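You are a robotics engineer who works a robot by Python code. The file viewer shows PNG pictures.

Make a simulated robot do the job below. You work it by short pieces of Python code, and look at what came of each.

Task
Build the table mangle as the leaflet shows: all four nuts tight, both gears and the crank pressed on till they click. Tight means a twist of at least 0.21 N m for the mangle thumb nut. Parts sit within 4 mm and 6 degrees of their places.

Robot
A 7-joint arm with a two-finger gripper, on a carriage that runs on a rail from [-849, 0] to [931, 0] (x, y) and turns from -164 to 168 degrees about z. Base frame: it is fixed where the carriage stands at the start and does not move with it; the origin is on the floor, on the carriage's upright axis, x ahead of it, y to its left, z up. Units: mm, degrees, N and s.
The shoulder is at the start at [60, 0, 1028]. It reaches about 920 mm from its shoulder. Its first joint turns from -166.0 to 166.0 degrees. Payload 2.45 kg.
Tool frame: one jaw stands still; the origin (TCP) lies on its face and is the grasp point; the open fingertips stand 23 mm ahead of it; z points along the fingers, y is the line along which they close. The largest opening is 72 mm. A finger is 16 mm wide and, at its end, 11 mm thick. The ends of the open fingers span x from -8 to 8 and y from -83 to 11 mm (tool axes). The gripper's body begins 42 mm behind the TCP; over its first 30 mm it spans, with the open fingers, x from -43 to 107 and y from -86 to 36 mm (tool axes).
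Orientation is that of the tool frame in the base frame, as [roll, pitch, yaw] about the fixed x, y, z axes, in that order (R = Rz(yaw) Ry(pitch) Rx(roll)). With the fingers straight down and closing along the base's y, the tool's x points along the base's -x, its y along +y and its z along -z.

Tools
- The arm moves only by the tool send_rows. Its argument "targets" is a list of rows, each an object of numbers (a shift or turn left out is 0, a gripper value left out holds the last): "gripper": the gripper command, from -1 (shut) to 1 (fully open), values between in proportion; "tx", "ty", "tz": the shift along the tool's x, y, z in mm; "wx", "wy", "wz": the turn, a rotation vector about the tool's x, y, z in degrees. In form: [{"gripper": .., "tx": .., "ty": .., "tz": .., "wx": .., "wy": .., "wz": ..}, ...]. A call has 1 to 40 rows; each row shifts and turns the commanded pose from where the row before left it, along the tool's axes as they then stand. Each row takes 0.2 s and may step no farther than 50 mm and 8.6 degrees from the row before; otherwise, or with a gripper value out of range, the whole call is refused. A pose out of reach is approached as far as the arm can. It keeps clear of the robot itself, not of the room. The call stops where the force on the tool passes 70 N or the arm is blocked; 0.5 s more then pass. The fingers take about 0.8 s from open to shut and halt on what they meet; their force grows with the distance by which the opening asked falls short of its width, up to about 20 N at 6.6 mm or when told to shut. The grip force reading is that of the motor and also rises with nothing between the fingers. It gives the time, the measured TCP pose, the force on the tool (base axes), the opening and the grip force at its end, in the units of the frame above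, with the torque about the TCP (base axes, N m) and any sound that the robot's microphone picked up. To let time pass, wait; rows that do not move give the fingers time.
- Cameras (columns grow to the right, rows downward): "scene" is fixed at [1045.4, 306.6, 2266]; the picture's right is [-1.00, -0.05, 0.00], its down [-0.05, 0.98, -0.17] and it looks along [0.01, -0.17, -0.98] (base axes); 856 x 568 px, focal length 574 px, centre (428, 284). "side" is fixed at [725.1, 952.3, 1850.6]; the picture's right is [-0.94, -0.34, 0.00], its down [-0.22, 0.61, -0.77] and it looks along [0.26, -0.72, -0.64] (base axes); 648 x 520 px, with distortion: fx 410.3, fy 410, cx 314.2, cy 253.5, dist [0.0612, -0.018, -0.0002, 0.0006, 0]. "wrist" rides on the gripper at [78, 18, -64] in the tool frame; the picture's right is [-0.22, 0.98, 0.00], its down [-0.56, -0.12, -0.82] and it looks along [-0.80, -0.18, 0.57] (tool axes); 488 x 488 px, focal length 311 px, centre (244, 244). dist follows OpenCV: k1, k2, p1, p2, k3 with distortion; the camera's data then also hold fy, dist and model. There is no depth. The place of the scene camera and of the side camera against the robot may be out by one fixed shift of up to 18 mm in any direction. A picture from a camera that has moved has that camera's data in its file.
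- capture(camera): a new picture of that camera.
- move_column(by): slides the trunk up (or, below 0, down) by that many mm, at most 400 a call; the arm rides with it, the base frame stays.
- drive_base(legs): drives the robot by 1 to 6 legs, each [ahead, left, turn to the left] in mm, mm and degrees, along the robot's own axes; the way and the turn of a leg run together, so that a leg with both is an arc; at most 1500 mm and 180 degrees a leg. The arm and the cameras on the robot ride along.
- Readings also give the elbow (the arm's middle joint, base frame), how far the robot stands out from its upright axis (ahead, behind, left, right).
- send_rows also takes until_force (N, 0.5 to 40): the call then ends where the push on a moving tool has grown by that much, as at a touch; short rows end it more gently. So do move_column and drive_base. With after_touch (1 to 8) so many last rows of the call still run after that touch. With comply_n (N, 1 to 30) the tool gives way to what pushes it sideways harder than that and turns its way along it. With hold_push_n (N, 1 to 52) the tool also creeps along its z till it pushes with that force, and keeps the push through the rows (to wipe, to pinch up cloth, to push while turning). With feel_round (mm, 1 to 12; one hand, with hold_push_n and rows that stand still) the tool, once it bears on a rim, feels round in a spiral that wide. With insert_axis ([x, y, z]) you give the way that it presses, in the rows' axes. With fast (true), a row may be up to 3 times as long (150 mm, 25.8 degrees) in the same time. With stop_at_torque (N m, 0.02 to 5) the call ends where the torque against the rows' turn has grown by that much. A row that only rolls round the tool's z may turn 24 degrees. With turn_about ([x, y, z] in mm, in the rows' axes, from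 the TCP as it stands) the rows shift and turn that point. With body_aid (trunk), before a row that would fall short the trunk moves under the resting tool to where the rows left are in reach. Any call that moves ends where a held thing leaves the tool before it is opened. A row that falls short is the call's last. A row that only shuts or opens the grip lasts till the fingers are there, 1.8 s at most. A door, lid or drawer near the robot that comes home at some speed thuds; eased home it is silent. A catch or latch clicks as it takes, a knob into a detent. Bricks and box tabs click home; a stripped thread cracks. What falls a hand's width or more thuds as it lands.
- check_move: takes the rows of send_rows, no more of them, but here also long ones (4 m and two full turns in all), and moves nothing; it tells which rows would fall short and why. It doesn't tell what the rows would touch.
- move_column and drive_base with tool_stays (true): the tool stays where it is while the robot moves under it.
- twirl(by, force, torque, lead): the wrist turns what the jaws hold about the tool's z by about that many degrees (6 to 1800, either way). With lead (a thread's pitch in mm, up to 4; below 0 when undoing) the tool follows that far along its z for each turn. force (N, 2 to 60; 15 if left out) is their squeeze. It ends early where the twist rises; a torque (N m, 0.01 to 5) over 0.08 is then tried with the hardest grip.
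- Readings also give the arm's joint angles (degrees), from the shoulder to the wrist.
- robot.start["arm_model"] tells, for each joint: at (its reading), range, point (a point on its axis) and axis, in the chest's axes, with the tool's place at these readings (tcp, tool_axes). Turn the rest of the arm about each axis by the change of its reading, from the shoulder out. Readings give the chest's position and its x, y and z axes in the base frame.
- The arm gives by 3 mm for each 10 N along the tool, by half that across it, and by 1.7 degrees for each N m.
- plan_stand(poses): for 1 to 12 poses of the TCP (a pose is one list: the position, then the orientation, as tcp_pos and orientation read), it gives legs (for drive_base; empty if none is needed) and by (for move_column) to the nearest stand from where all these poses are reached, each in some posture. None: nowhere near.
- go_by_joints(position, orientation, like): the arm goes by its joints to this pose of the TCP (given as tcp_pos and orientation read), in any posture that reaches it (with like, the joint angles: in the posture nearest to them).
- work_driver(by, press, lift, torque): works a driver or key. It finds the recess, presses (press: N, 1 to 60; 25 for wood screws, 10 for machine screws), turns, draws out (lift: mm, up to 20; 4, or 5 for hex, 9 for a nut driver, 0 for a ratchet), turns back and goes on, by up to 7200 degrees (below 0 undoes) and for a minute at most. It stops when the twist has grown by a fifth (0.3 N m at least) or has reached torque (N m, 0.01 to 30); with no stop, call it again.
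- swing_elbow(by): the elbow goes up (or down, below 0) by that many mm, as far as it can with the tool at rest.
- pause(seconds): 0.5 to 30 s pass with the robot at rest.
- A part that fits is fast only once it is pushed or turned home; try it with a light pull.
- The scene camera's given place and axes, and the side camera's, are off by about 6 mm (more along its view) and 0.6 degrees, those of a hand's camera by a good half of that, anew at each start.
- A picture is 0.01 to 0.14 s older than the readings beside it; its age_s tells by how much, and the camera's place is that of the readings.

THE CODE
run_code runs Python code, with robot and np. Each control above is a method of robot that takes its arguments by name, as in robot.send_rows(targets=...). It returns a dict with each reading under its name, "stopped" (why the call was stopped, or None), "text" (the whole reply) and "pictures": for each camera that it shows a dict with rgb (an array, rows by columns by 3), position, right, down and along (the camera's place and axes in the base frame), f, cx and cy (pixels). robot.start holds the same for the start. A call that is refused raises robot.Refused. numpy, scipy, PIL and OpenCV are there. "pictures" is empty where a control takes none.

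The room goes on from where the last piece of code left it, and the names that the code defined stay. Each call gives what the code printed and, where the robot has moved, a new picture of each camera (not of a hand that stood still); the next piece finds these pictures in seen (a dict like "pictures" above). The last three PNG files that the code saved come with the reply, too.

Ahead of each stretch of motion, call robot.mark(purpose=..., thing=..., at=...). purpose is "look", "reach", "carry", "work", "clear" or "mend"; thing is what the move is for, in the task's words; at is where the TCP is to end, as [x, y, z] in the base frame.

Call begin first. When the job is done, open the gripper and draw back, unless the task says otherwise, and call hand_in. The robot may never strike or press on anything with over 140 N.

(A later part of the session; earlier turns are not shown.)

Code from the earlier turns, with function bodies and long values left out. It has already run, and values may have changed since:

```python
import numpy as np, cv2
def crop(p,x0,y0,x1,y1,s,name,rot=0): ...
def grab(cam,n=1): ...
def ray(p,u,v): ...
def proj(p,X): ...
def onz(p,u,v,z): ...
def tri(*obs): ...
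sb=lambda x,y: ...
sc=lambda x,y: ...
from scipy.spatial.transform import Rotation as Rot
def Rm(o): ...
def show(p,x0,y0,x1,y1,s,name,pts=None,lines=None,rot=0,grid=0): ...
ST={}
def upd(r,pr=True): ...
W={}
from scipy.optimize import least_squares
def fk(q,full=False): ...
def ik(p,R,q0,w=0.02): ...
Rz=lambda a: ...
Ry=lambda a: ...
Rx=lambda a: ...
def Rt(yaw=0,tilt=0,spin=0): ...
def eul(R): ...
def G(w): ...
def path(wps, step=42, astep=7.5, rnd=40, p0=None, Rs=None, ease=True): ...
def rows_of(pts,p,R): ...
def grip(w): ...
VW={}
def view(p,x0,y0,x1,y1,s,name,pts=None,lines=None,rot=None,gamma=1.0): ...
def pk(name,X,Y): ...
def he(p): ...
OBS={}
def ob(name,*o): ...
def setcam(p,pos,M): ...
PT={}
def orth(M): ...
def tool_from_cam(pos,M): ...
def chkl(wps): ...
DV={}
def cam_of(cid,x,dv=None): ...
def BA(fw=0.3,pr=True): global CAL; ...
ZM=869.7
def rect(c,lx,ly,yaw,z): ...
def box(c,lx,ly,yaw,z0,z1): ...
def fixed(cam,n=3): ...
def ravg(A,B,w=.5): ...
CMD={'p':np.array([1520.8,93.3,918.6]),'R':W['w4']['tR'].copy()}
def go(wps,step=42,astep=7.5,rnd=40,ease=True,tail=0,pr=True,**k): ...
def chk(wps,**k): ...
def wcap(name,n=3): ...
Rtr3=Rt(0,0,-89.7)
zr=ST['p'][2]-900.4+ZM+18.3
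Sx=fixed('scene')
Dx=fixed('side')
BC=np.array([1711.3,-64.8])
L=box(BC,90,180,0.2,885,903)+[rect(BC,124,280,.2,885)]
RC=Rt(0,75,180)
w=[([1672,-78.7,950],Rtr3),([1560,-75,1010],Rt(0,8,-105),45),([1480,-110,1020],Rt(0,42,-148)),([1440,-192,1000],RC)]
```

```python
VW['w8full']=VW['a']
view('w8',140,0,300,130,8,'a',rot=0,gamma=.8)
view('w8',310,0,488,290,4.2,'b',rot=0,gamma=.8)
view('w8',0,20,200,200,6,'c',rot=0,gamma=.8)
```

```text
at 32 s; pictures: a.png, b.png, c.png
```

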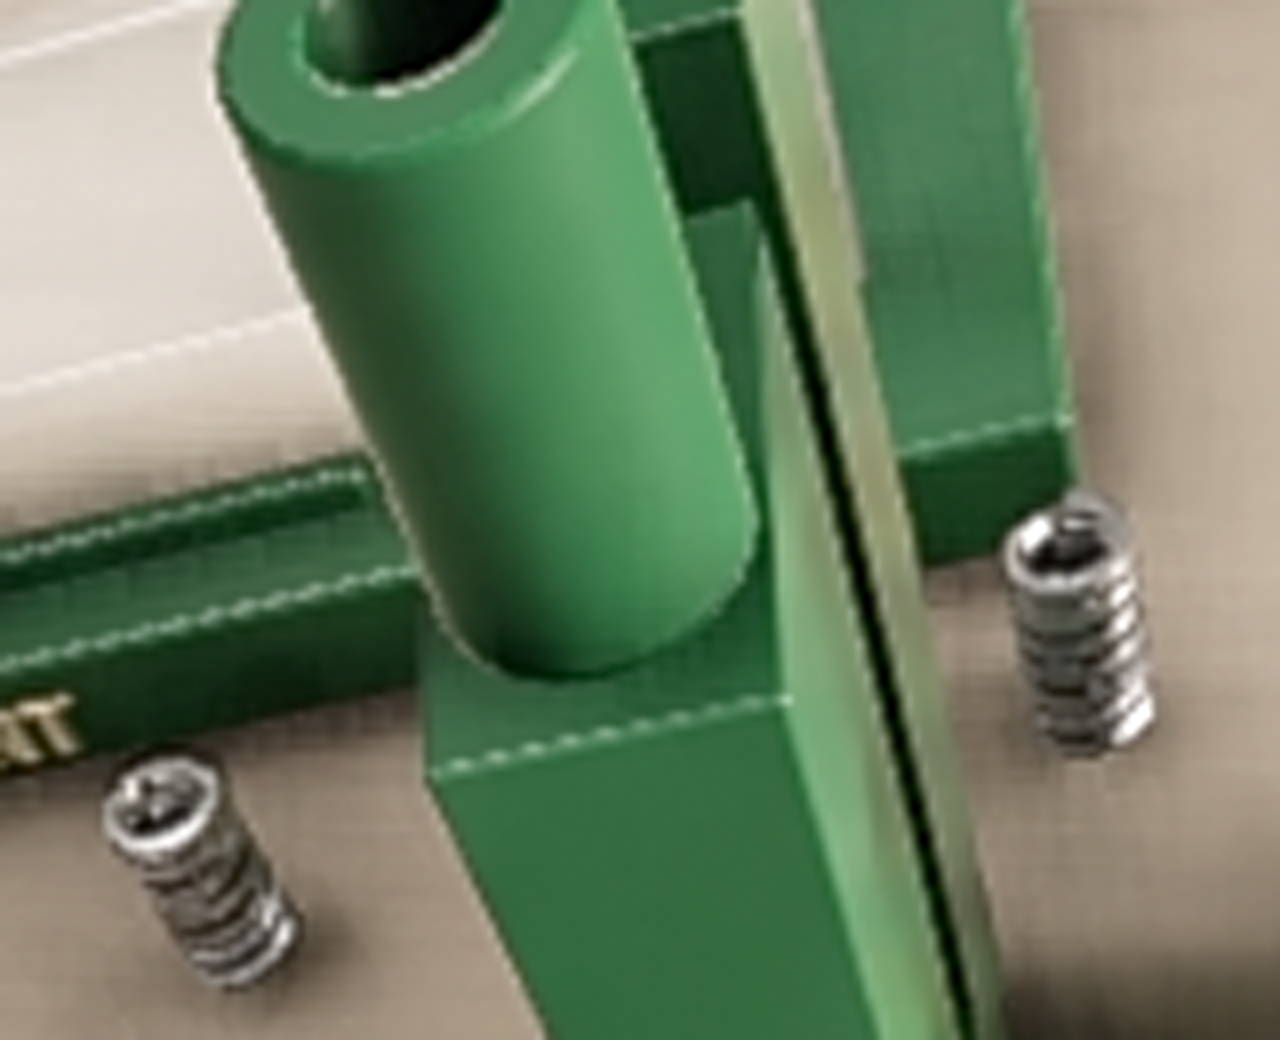

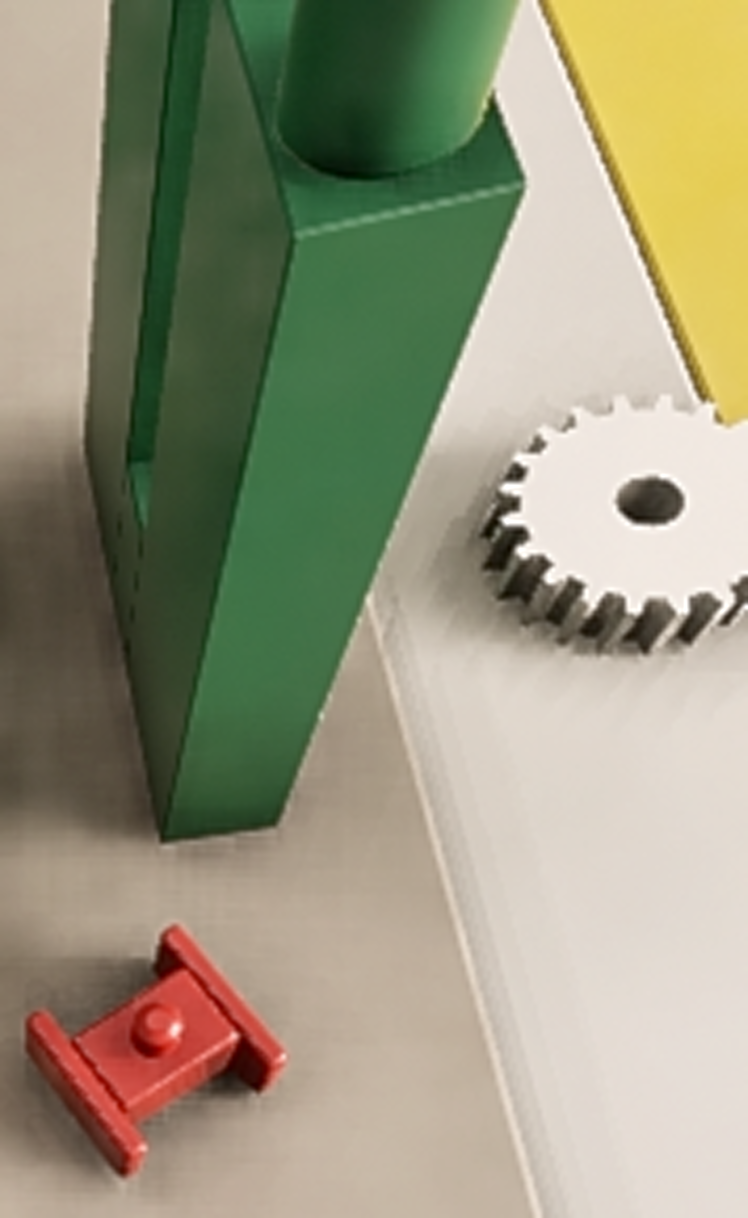

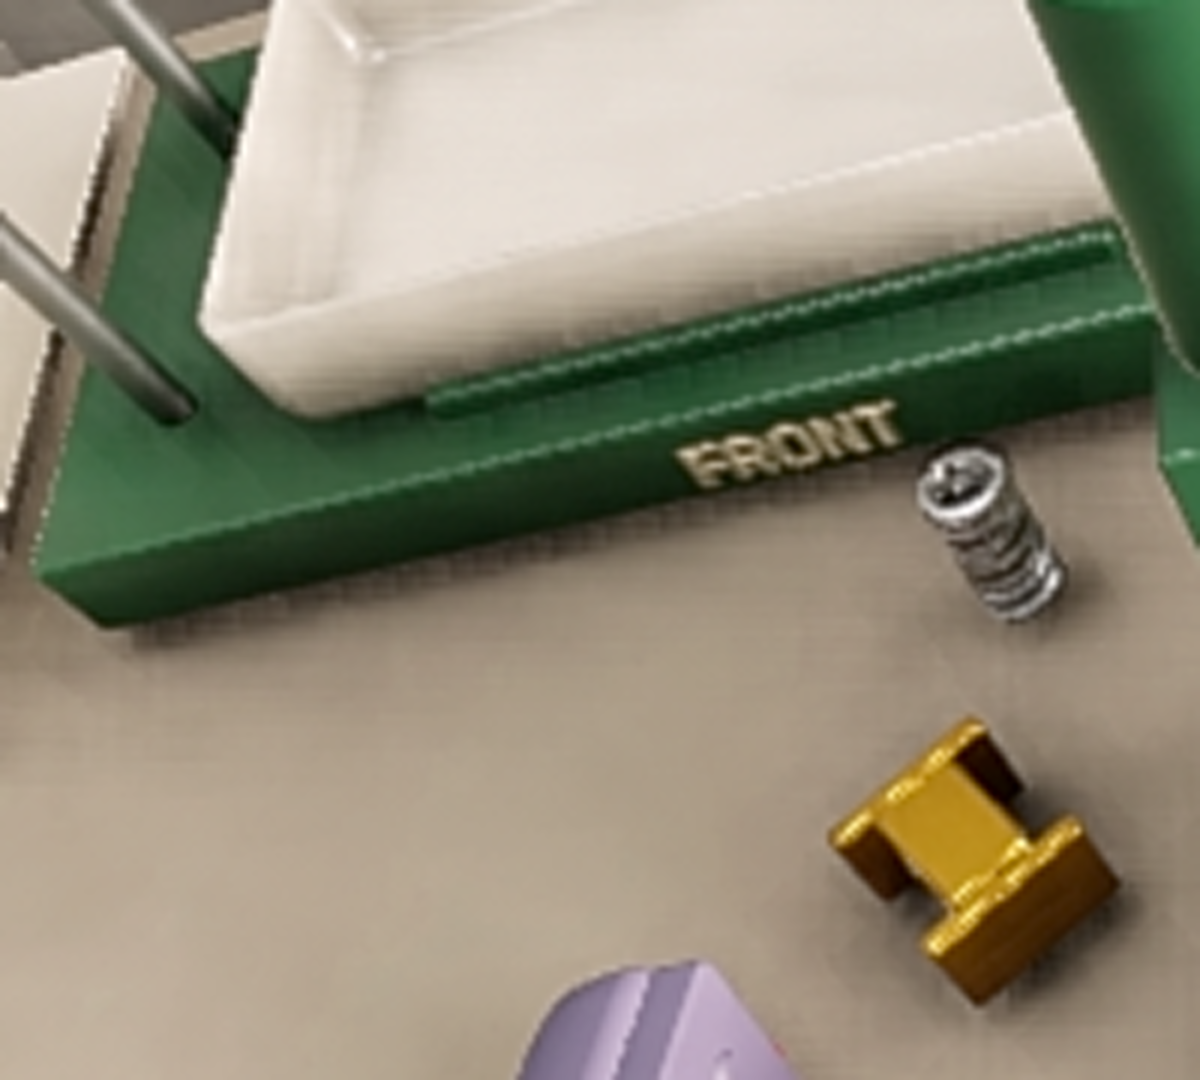

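```python
ob('cA_sh_n+',pk('a',428,775)); ob('cA_sh_n-',pk('a',790,698)); ob('spring1',pk('a',162,803)); ob('spring2',pk('a',1070,543)); ob('base_top_n-',pk('a',1070,417))
ob('cA_sh_s-',pk('a',753,200),pk('w1b',1180,410)) if 0 else None
ob('cB_sh_n+',pk('b',294,237),pk('w0b',929,414)); ob('cB_sh_n-',pk('b',526,182),pk('w0b',1010,404)); ob('cB_bot_n+',pk('b',162,842),pk('w0b',1002,772)); ob('cB_bot_n-',pk('b',278,824),pk('w0b',1080,762))
ob('red2peg',pk('b',157,1024),pk('w0b',958,869)); ob('whitegear',pk('b',650,500),sb(731,99))
ob('rb_n+',pk('c',178,410)); ob('base_top_n+',pk('c',35,572),pk('w1a',795,16)); ob('base_bot_n+',pk('c',103,630),pk('w1a',800,52)); ob('ribF-',pk('c',1112,228))
ob('br1_a',pk('c',972,721)); ob('br1_b',pk('c',836,836)); ob('br1_c',pk('c',1073,821)); ob('br1_d',pk('c',929,945)); ob('pin1',pk('w8full',720,328)); ob('crankhub',pk('w8full',100,24))
BA(fw=0.01,pr=[]);BA(pr=True); print({k:np.round(v,2).tolist() for k,v in DV.items()})
def circ(c,r,R=np.eye(3),n=24): return [np.array(c)+R@[r*np.cos(a),r*np.sin(a),0] for a in np.linspace(0,2*np.pi,n+1)]
CH=dict(w=90,t=19,h=120,ph=148.5,slot=14,sb=36,hs=64,pr=8,hr=4)
def cheek(c,R=np.eye(3)):
    w,t,h=CH['w']/2,CH['t']/2,CH['h'];s=CH['slot']/2
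    prof=[(-w,0),(w,0),(w,h),(s,h),(s,CH['sb']),(-s,CH['sb']),(-s,h),(-w,h),(-w,0)]
    L=[[(x,y,z) for x,z in prof] for y in(-t,t)]+[[(x,-t,z),(x,t,z)] for x,z in prof]
    for x in(-CH['hs']/2,CH['hs']/2): L+=[circ((x,0,CH['ph']),CH['pr']),circ((x,0,CH['ph']),CH['hr']),circ((x,0,h),CH['pr'])]
    return [[np.array(c)+R@np.array(q) for q in l] for l in L]
L=cheek([1550.3,-180.2,ZM])+cheek([1550.5,-255.3,ZM])
view('w8',140,0,488,230,3.8,'a',rot=0,gamma=.8,lines=L); view('w1',0,30,130,240,6,'b',lines=L,gamma=.7)
```

```text
rb_n+ [1679.3   51.7  887.3] {'side': [0.4, 1.1]}
br1_b [1564.2  -81.1  885.3] {'w3': [0.5, 1.1]}
cB_sh_n+ [1506.1 -245.8  991.5] {'w0': [-0.1, -1.4]}
cal [-2.96, -1.56, 3.15, 0.2, -0.26, 0.07] sd [0.48, 0.46, 0.69, 0.08, 0.07, 0.09] cost 69.7 184
r_f- [1742.6 -180.6 1068.6] {}
r_n- [1678.6 -180.8 1068.8] {}
r_f+ [1742.4   50.6 1069.1] {}
r_n+ [1676.6   51.  1069.5] {}
rb_f- [1744.5 -180.3  885.7] {}
rb_n- [1678.9 -180.1  888. ] {}
rb_n+ [1679.4   51.6  886.8] {'side': [0.4, 1.1]}
bluegear [1367.5 -134.   882.2] {}
nut1 [1423.1  -49.2  885.7] {}
nut2 [1441.7   64.2  885.3] {}
nut3 [1468.6  130.6  884.7] {}
nut4 [1357.5  124.5  885.3] {}
cA_f [1583.5 -180.4 1019.6] {}
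cA_n [1518.7 -180.2 1020.2] {}
cB_f [1583.6 -255.9 1019.5] {}
cB_n [1520.  -255.5 1018.7] {}
pin1 [1459.9 -140.6  876.5] {}
spring1 [1617.9 -101.9  891.7] {}
handle [1372.  -223.4  927.7] {}
red1peg [1529.3  -50.4  892.2] {}
cA_bot_n+ [1505.8 -170.3  870.6] {}
cA_bot_n- [1505.5 -189.5  870.8] {}
cA_sh_n+ [1505.8 -170.7  991.5] {}
cA_sh_n- [1505.9 -190.3  991.4] {}
crankhub [1378.4 -275.3  886.9] {}
rb_f+ [1743.3   49.3  887.3] {}
spring2 [1625.4 -203.1  892.4] {}
cA_bot_f+ [1594.9 -170.6  870.6] {}
cA_slot_f+ [1557.7 -171.3  905.4] {}
base_top_n- [1649.9 -204.7  886.5] {}
ribF- [1661.1 -124.5  891.7] {}
br1_a [1580.3 -101.3  885.2] {}
br1_b [1564.4  -81.2  884.8] {'w3': [0.5, 1.2], 'w7': [-0.1, -1.0]}
br1_c [1559.8 -117.2  885.1] {}
br1_d [1544.3  -96.5  885.2] {}
pin2 [1460.3 -200.5  877. ] {}
cB_sh_n+ [1506.5 -245.8  991. ] {'w0': [-0.1, -1.4]}
cB_sh_n- [1503.4 -263.5  994.2] {}
cB_bot_n+ [1504.8 -245.4  872.6] {}
cB_bot_n- [1506.  -265.1  870.3] {}
red2peg [1466.1 -236.7  889.9] {}
whitegear [1557.3 -336.7  872.2] {}
base_top_n+ [1649.2   74.   886.8] {}
base_bot_n+ [1647.9   73.6  873.6] {}
cal [-3.25, -1.46, 3.84, 0.22, -0.27, 0.06] sd [0.44, 0.43, 0.59, 0.08, 0.07, 0.09] cost 72.9 184
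{'w0': [0.15, -0.12, -0.41, -0.02, 0.01, -0.0], 'w2': [-0.12, 0.14, -0.29, 0.04, 0.01, -0.03], 'w1': [-0.05, -0.05, 0.39, -0.02, 0.02, 0.02], 'w3': [-0.06, 0.42, -0.1, 0.03, -0.01, -0.07], 'w4': [0.0, -0.28, 0.19, -0.01, 0.01, 0.01], 'w6': [0.02, -0.73, 0.63, -0.01, 0.01, 0.03], 'w7': [0.26, 0.35, -0.36, -0.06, -0.03, 0.01], 'w8': [-0.19, 0.14, 0.05, -0.01, 0.05, 0.02]}
at 32 s; pictures: a.png, b.png
```

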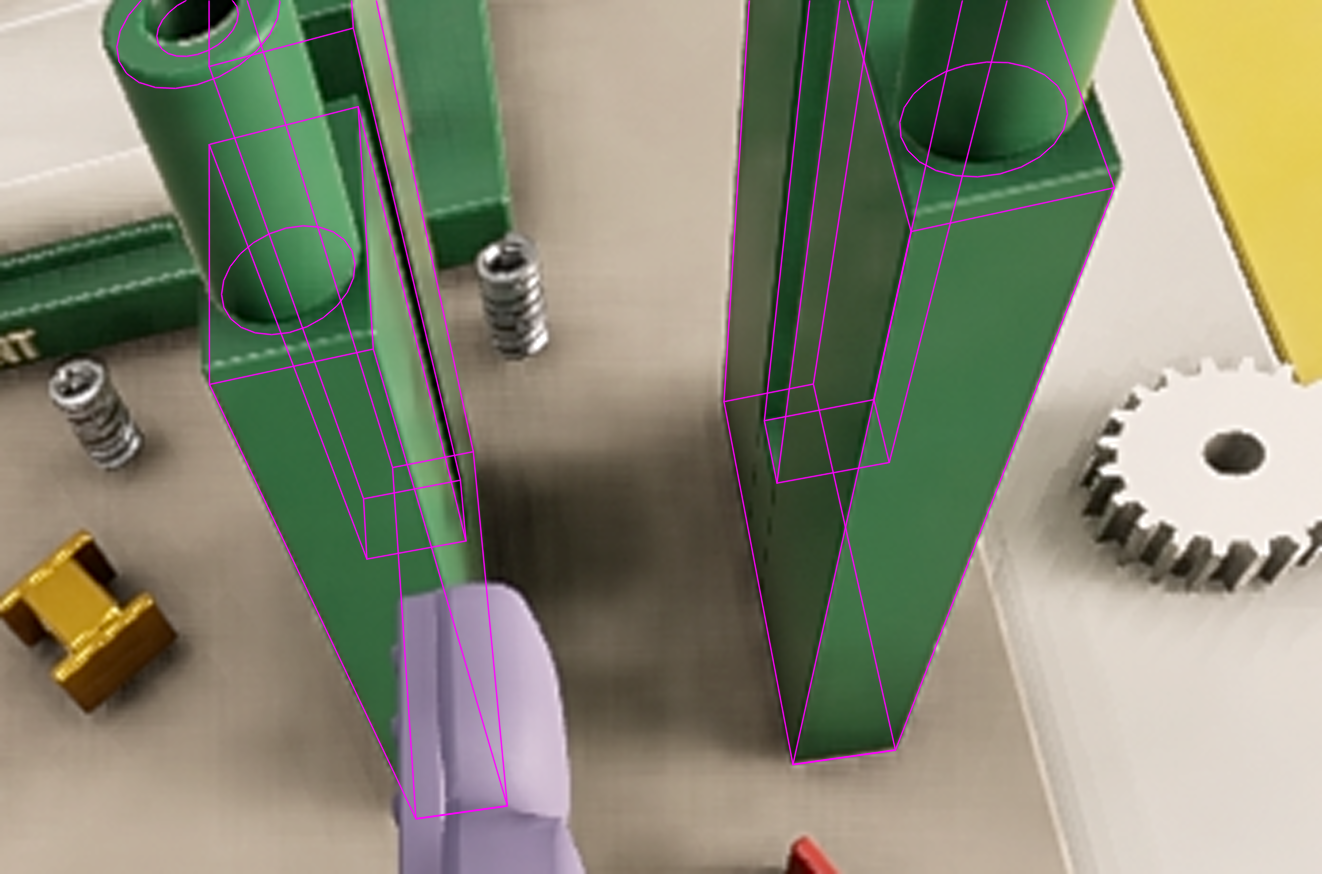

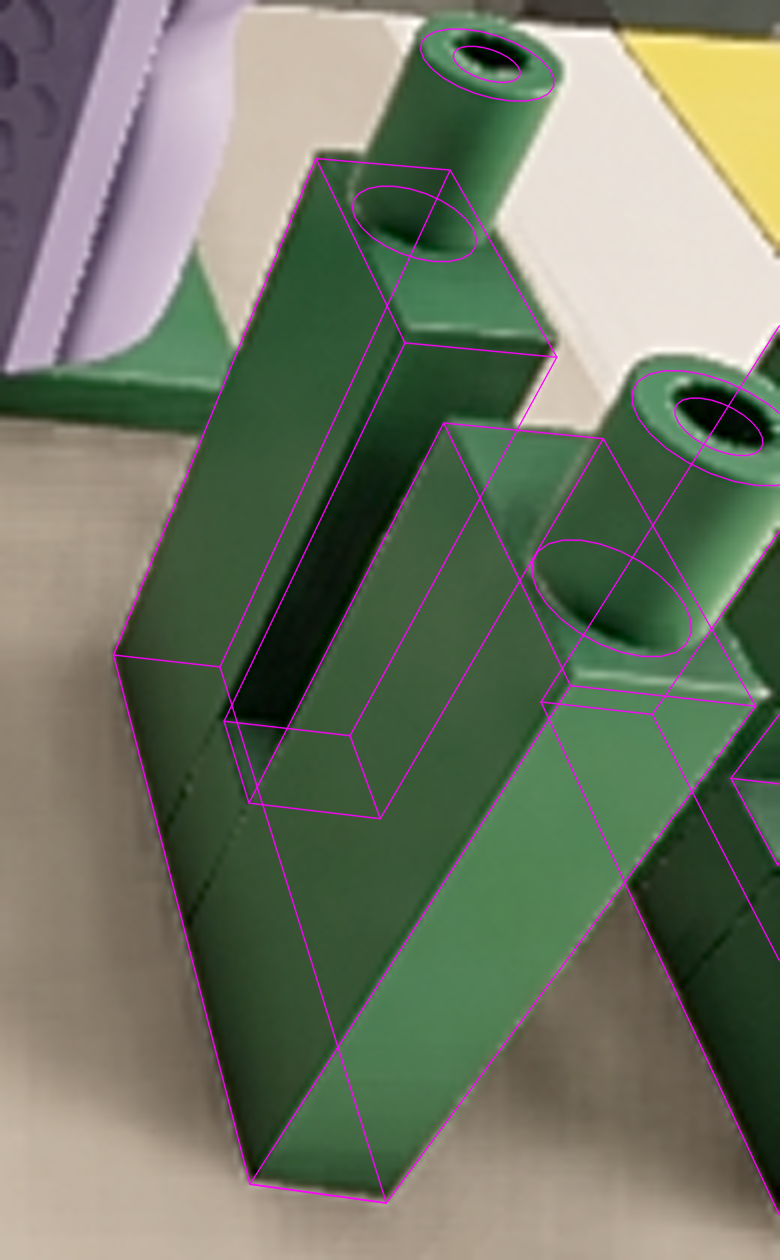

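```python
ZM=870.5; CH.update(t=19.6,h=121,ph=149.5,slot=15,sb=35.5,pr=8.3,hr=4.2)
robot.mark(purpose='reach',thing='cheek',at=[1533,-191,968.5])
go([([1475,-194,975],RC,34),([1533,-193.5,968.5],RC,34)],step=24,rnd=20)
go([([1533,-190.9,968.5],RC,26)])
grip(0)
p=wcap('w9'); view('w9',100,0,400,360,3,'a',rot=0,gamma=.8,lines=cheek([1550.5,-180.6,ZM]))
```

```text
t 33.5 p [1532.6, -193.6, 968.2] o [179.6, -75.0, 0.2] F [1.0, 0.2, 0.5] T [-0.01, 0.0, 0.0] w 34.2 gf 0.1 q [68.7, 70.9, 55.8, 122.3, -1.6, -55.9, 143.7] stop: None ["joints allow a turn about the tool's z of: [110.0, -360.0]"]
  err [-0.4, -0.1, -0.3] [-0.1, -0.0, -0.19]
t 34.1 p [1531.5, -191.5, 968.0] o [179.6, -75.0, 0.2] F [0.0, -0.7, 0.0] T [0.04, -0.03, 0.01] w 25.8 gf 0.1 q [68.5, 70.9, 55.8, 122.6, -1.2, -56.4, 143.6] stop: None ["joints allow a turn about the tool's z of: [110.0, -360.0]"]
  err [-1.5, -0.6, -0.5] [-0.1, -0.0, -0.19]
t 34.7 p [1531.8, -190.1, 969.4] o [-179.9, -75.0, -0.1] F [-0.6, 1.3, -0.4] T [0.04, -0.01, 0.03] w 19.9 gf 19.8 q [68.5, 70.9, 55.9, 122.6, -1.2, -56.4, 143.7] stop: None ['mean force: [-0.44, 0.63, 0.17]', "joints allow a turn about the tool's z of: [110.0, -360.0]"]
w9 cam-reading [0.85, 0.97, 0.19] [-0.09, 0.1, -0.03]
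at 35 s; pictures: scene, wrist, side, a.png
```

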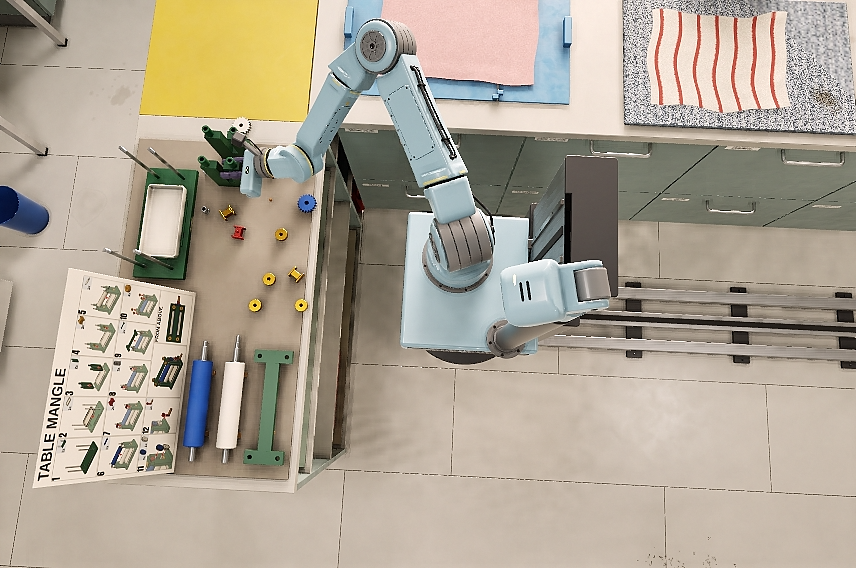

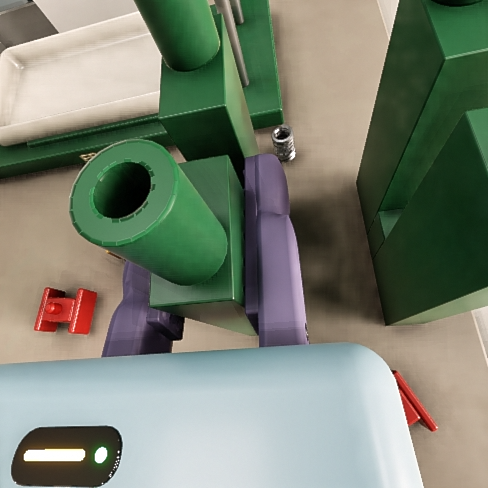

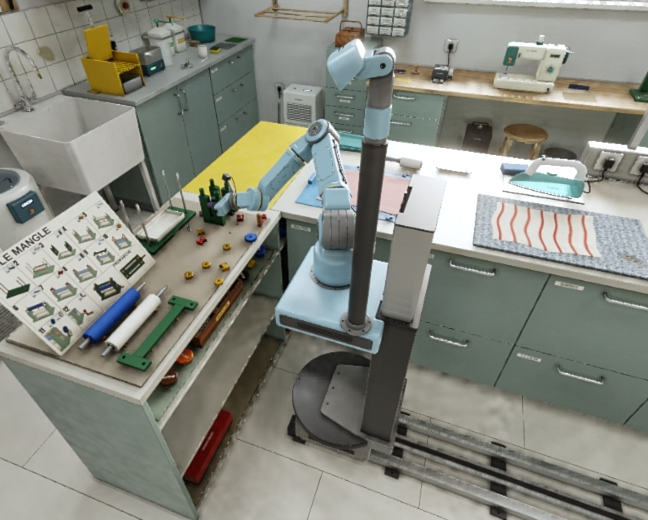

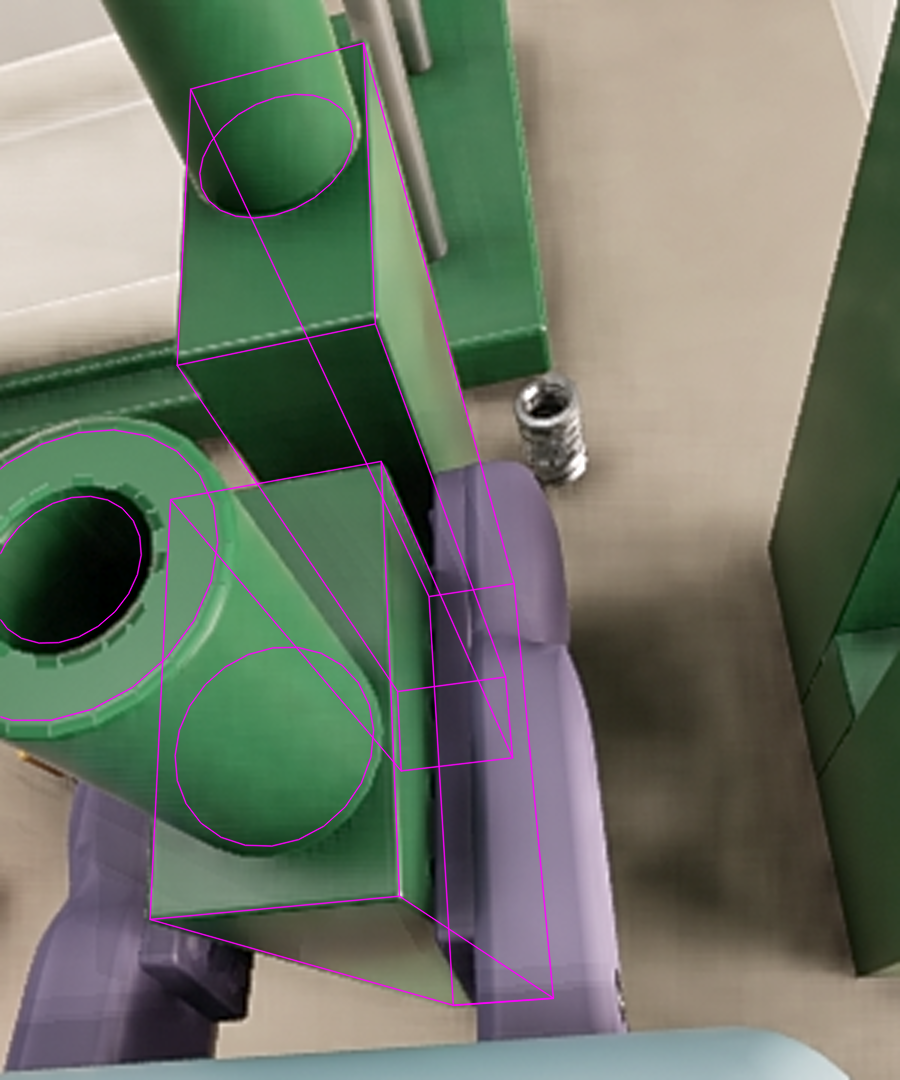

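```python
CH.update(t=20,pr=9,hr=4.6)
robot.mark(purpose='carry',thing='cheek',at=[1690,-160,1188])
go([([1533,-190.9,1000],RC),([1560,-180,1192],RC),([1690,-160,1188],RC)],step=36,rnd=50,tail=2)
p=wcap('w10'); view('w10',100,0,400,360,3,'a',rot=0,gamma=.8,lines=cheek(np.array([1550.5,-180.6,ZM])+p['tp']-W['w9']['tp'])+[circ(PT[n],4) for n in('r_n-','r_f-')])
```

```text
t 38.4 p [1689.0, -159.5, 1187.4] o [-179.2, -75.1, -0.9] F [0.0, 0.0, -6.9] T [-0.14, 0.15, 0.01] w 19.6 gf 20.1 q [49.3, 48.3, 54.4, 92.6, 17.2, -23.5, 137.8] stop: None ['mean force: [0.53, -0.28, -7.46]', "joints allow a turn about the tool's z of: [130.0, -360.0]"]
  err [-1.0, 0.5, -0.6] [0.21, -0.1, -0.13]
w10 cam-reading [1.34, -0.32, 0.58] [-0.03, 0.04, -0.01]
at 38 s; pictures: scene, wrist, side, a.png
```

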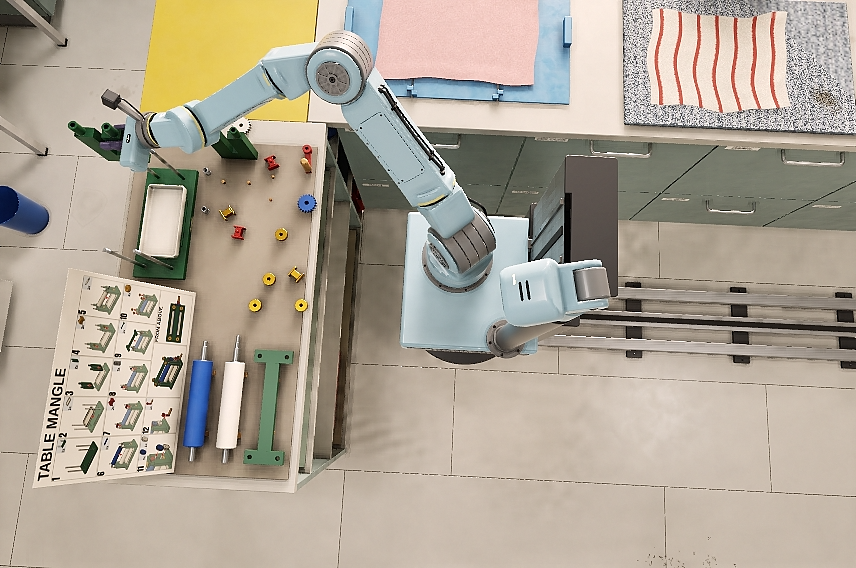

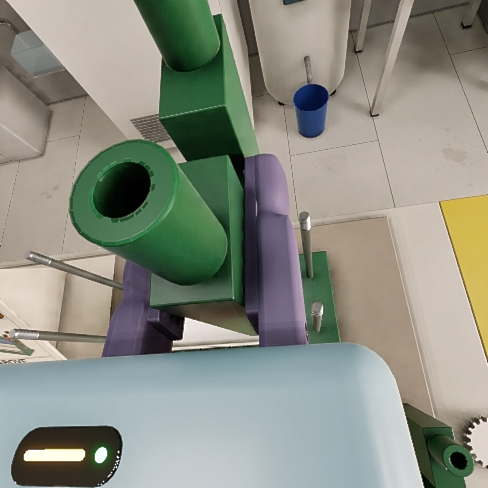

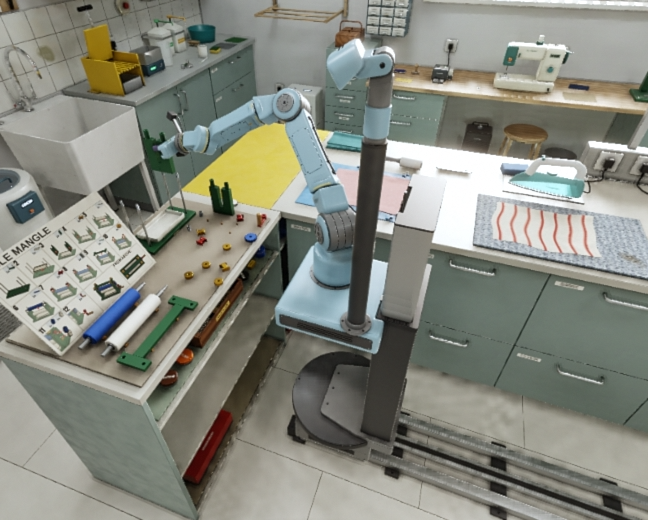

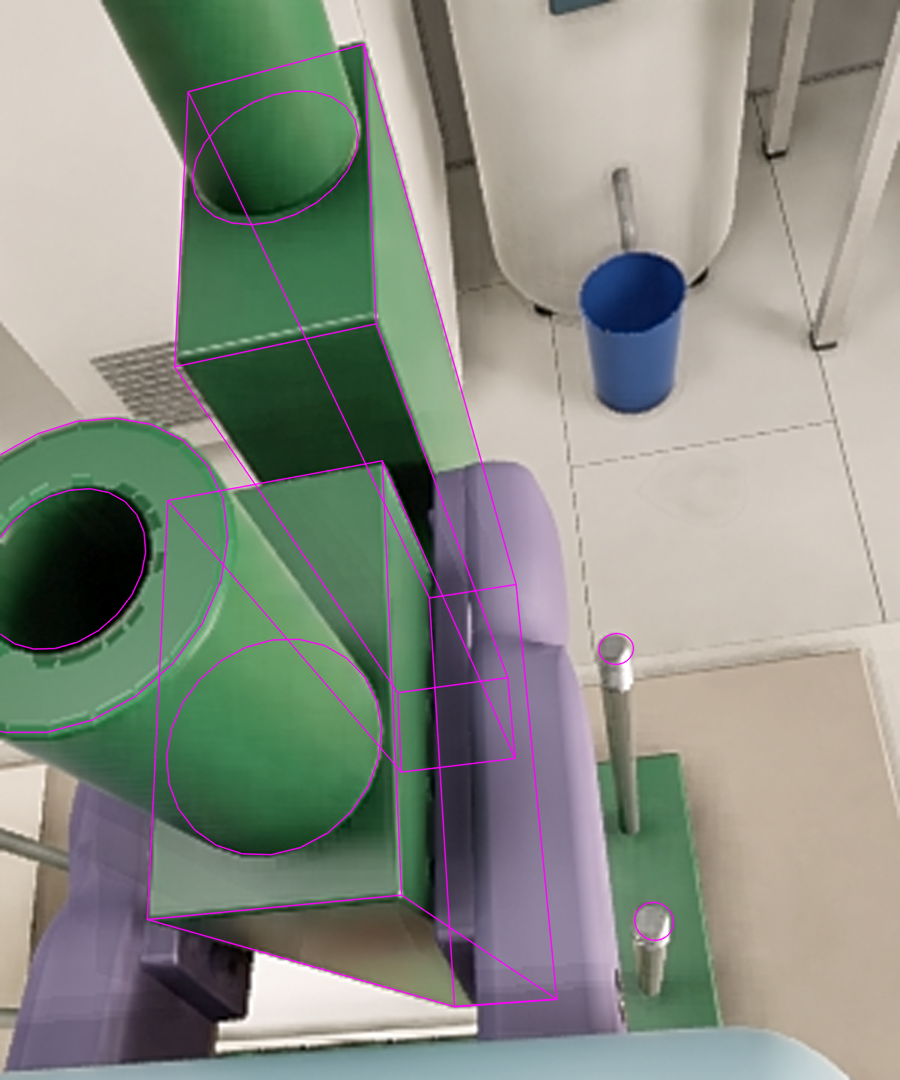

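```python
VW['w10a']=VW['a']
p=wcap('w10',6)
view('w10',285,200,350,345,8,'a',rot=0)
view('w10',0,235,130,355,9,'b',rot=0)
view('w10',60,0,270,320,4,'c',rot=0,gamma=.7)
```

```text
w10 cam-reading [1.34, -0.32, 0.58] [-0.03, 0.04, -0.01]
at 38 s; pictures: a.png, b.png, c.png
```

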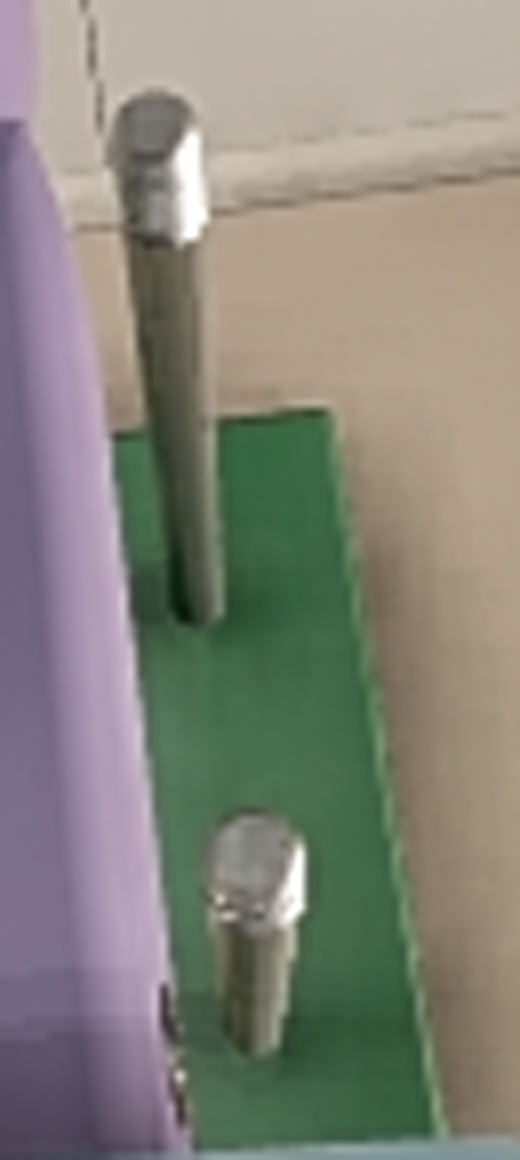

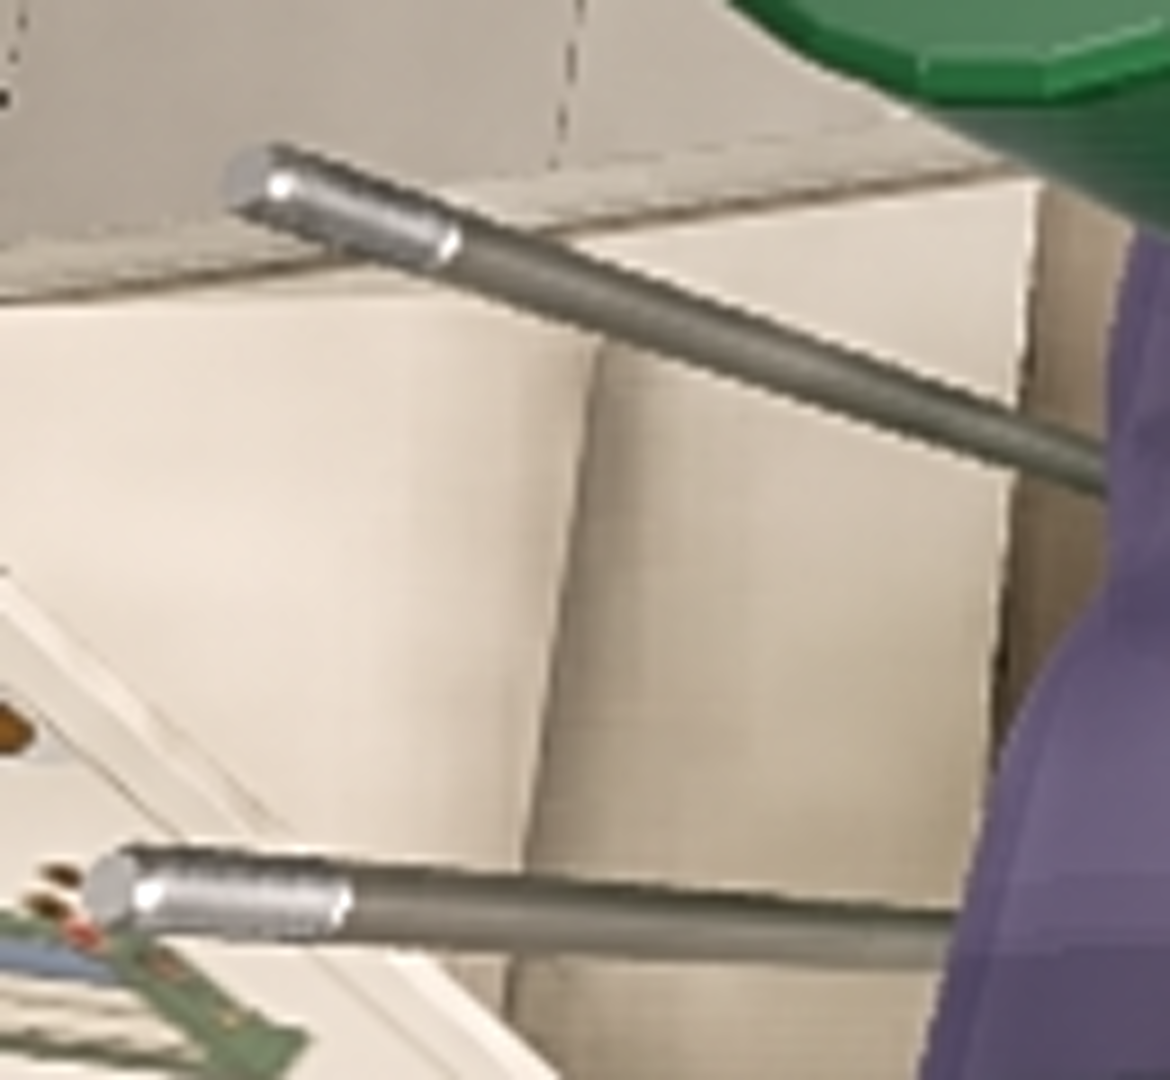

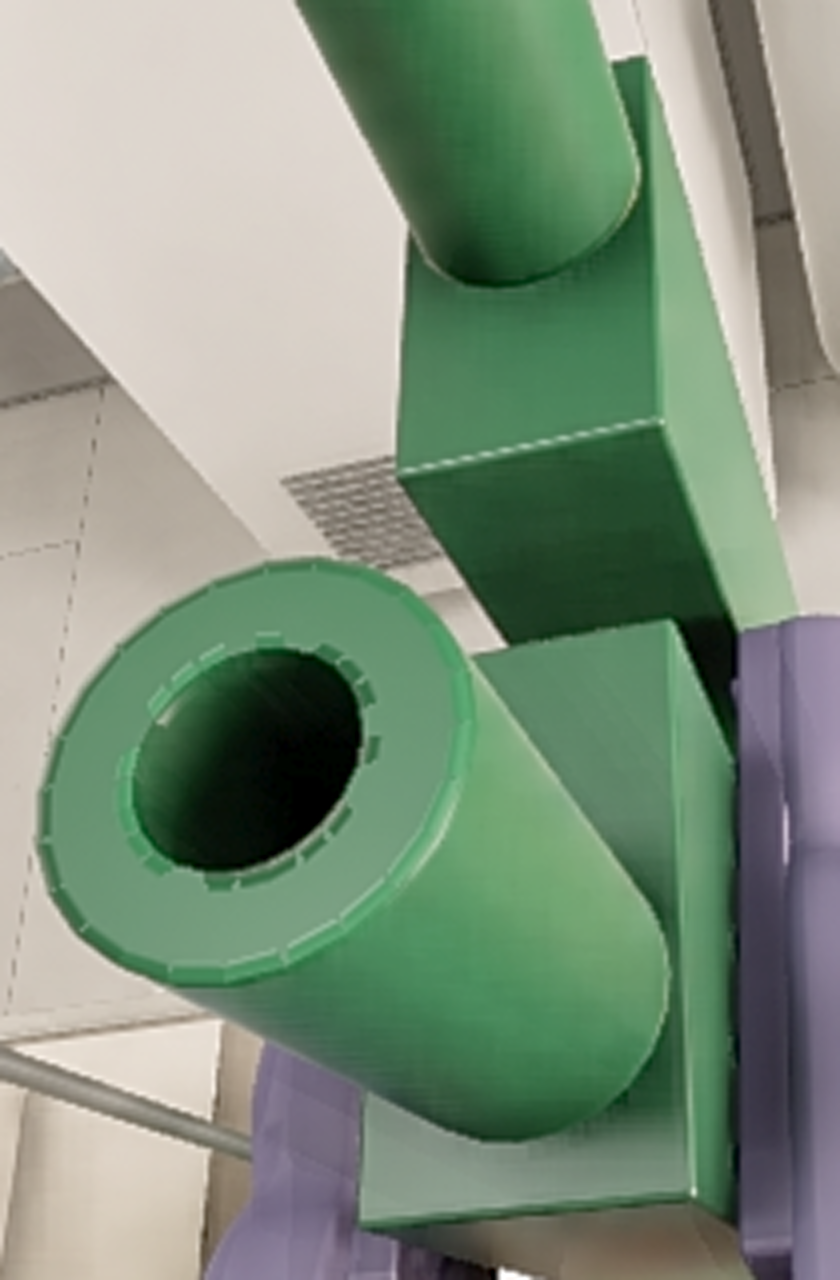

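```python
ob('r_f-',pk('a',153,131)); ob('r_n-',pk('a',255,855)); ob('r_f+',pk('b',250,178)); ob('r_n+',pk('b',112,886)); ob('rb_f-',pk('a',199,604)); ob('rb_n-',pk('a',256,1028)); ob('base_top_f-',pk('a',330,408),pk('w7a',97,302),pk('w0b',864,160))
ob('cB_f',(W['w10'],457.5,461.5))
VW['w9a']=(W['w9'],100,0,400,360,3,0)
ob('spring2',pk('w9a',546,402)); ob('base_top_n-',pk('w9a',545,327)); ob('rb_n-',pk('w9a',436,252)); ob('rb_f-',pk('w9a',421,66)); ob('red1peg',(W['w9'],55.5,308.5)); ob('cB_bot_n+',pk('w9a',858,975))
def rodpri(d):
    a,b,c,e=d['r_n-'],d['r_f-'],d['r_n+'],d['r_f+']
    return np.r_[(a-b-c+e)/.15,(a[2]-b[2])/.2,(a[2]-c[2])/.2,np.dot(b-a,c-a)/232/.1,np.concatenate([(d['r_'+k][:2]-d['rb_'+k][:2])/.3 for k in('n-','f-','n+','f+')])]
PRI=[rodpri]
BA(pr=['r_n-','r_f-','r_n+','r_f+','rb_n-','cB_f','cB_n','base_top_f-','base_top_n-']); print({k:np.round(v,2).tolist() for k,v in DV.items() if k in('w8','w9','w10')})
def toolpose(k):
    dv=DV.get(k,np.zeros(6)); return W[k]['tp']+dv[:3],Rot.from_rotvec(np.radians(dv[3:])).as_matrix()@W[k]['tR']
def fitpose(obs,c0,R0_,sr=0.3,extra=None):
    def f(z):
        R=Rot.from_rotvec(np.radians(z[3:6])).as_matrix()@R0_
        return np.r_[np.concatenate([(proj(p,c0+z[:3]+R@np.array(X,float))-[u,v])/.5 for (p,u,v),X in obs]),z[3:6]/sr,z[:3]/10]
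    s=least_squares(f,np.zeros(6),loss='soft_l1'); print('res px',np.round(s.fun[:-6]*.5,1).tolist())
    return c0+s.x[:3],Rot.from_rotvec(np.radians(s.x[3:])).as_matrix()@R0_
# cheek features in hand (w10 view c)
feat=[(pk('c',646,56),(45,-10,121)),(pk('c',663,421),(7.7,-10,121)),(pk('c',398,474),(7.7,10,121)),(pk('c',673,618),(-7.7,-10,121)),(pk('c',696,1193),(-45,-10,121)),(pk('c',359,1228),(-45,10,121)),(pk('c',247,760),(-32,0,149.5))]
t9,R9=toolpose('w9');t10,R10=toolpose('w10')
c0=t10+R10@R9.T@(np.array([1550.5,-180.4,ZM])-t9); print('by pick',c0,np.round(np.degrees(Rot.from_matrix(R10@R9.T).as_rotvec()),2))
c,Rc=fitpose(feat,c0,R10@R9.T); print(c,np.round(np.degrees(Rot.from_matrix(Rc).as_rotvec()),2).tolist(),'tool',t10,CMD['p'])
```

```text
r_f- [1743.2 -180.2 1068.7] {}
r_n- [1679.1 -180.3 1068.7] {}
r_f+ [1742.9   51.1 1068.8] {}
r_n+ [1678.7   51.  1068.8] {}
rb_n- [1679.1 -180.4  887.3] {'scene': [-0.4, -1.0]}
rb_n+ [1678.7   51.1  886.8] {'side': [0.6, 1.0]}
cB_f [1582.6 -255.  1020.2] {}
cB_n [1520.1 -255.3 1018.7] {}
red1peg [1529.2  -51.   890.8] {'w0': [-1.1, 0.3]}
base_top_n- [1650.2 -204.2  886.5] {}
br1_b [1564.4  -81.1  884.6] {'w3': [0.5, 1.2], 'w7': [-0.1, -1.0]}
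cB_sh_n+ [1507.1 -245.6  990.5] {'w0': [-0.1, -1.3]}
base_top_f- [1773.3 -204.8  886. ] {}
cal [-3.15, -1.7, 4.24, 0.23, -0.3, -0.01] sd [0.38, 0.35, 0.47, 0.07, 0.06, 0.07] cost 93.0 227
{'w8': [-0.26, 0.25, -0.09, -0.02, 0.03, 0.05], 'w10': [0.1, -0.29, -0.14, -0.03, -0.03, 0.03], 'w9': [0.02, 0.13, 0.33, 0.09, 0.04, -0.09]}
by pick [1708.2 -150.3 1088.2] [ 0.1 -0.2  0. ]
res px [0.3, -0.4, 0.1, 1.7, -1.0, 2.7, -0.3, -0.4, 0.3, 0.3, -0.1, -0.5, 0.1, -0.2]
[1708.9 -150.6 1088.5] [-0.03, -0.29, -0.05] tool [1689.4 -159.9 1187.4] [1690. -160. 1188.]
at 38 s; pictures: none, as the robot has not moved
```

```python
def retarget(c,Rc,c2,Rc2,p=None,R=None):
    p=CMD['p'] if p is None else p; R=CMD['R'] if R is None else R
    D=Rc2@Rc.T; return np.array(c2,float)+D@(p-c),D@R
cA=np.array([1708.75,-150.5,1088.4]);RcA=Rot.from_rotvec(np.radians([0.03,-0.25,-0.03])).as_matrix()
INH=(R10.T@(cA-t10),R10.T@RcA)
pT,RT=retarget(cA,RcA,[1711.15,-180.25,1073.5],Rz(0.08)); print(pT)
robot.mark(purpose='carry',thing='cheek',at=[float(pT[0]),float(pT[1]),986])
go([(pT+[0,0,8],RT),(pT,RT)],step=14,rnd=6,tail=2)
p=wcap('w11',5)
tp,tR=toolpose('w11'); cc,RR=tp+tR@INH[0],tR@INH[1]; print(cc,np.round(np.degrees(Rot.from_matrix(RR).as_rotvec()),2).tolist())
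view('w11',280,200,400,350,8,'a',rot=0,pts=[PT['base_top_f-'],PT['rb_f-'],PT['rb_n-']]); view('w11',0,235,130,355,9,'b',rot=0,pts=[PT['r_f+'],PT['r_n+']])
```

```text
[1692.9 -189.7 1173.2]
t 40.0 p [1692.4, -190.7, 1172.6] o [-179.7, -74.8, -0.5] F [-0.2, 0.9, -7.6] T [-0.06, 0.12, -0.03] w 19.6 gf 20.1 q [51.7, 51.6, 55.7, 90.3, 13.8, -21.0, 136.1] stop: None ['mean force: [0.33, -0.25, -7.43]', "joints allow a turn about the tool's z of: [130.0, -360.0]"]
  err [-0.45, -0.97, -0.59] [0.11, -0.05, -0.32]
w11 cam-reading [-0.6, 1.55, 0.51] [0.02, 0.08, 0.06]
[1711.1 -181.2 1073.6] [-0.04, 0.1, -0.11]
at 40 s; pictures: scene, wrist, side, a.png, b.png
```

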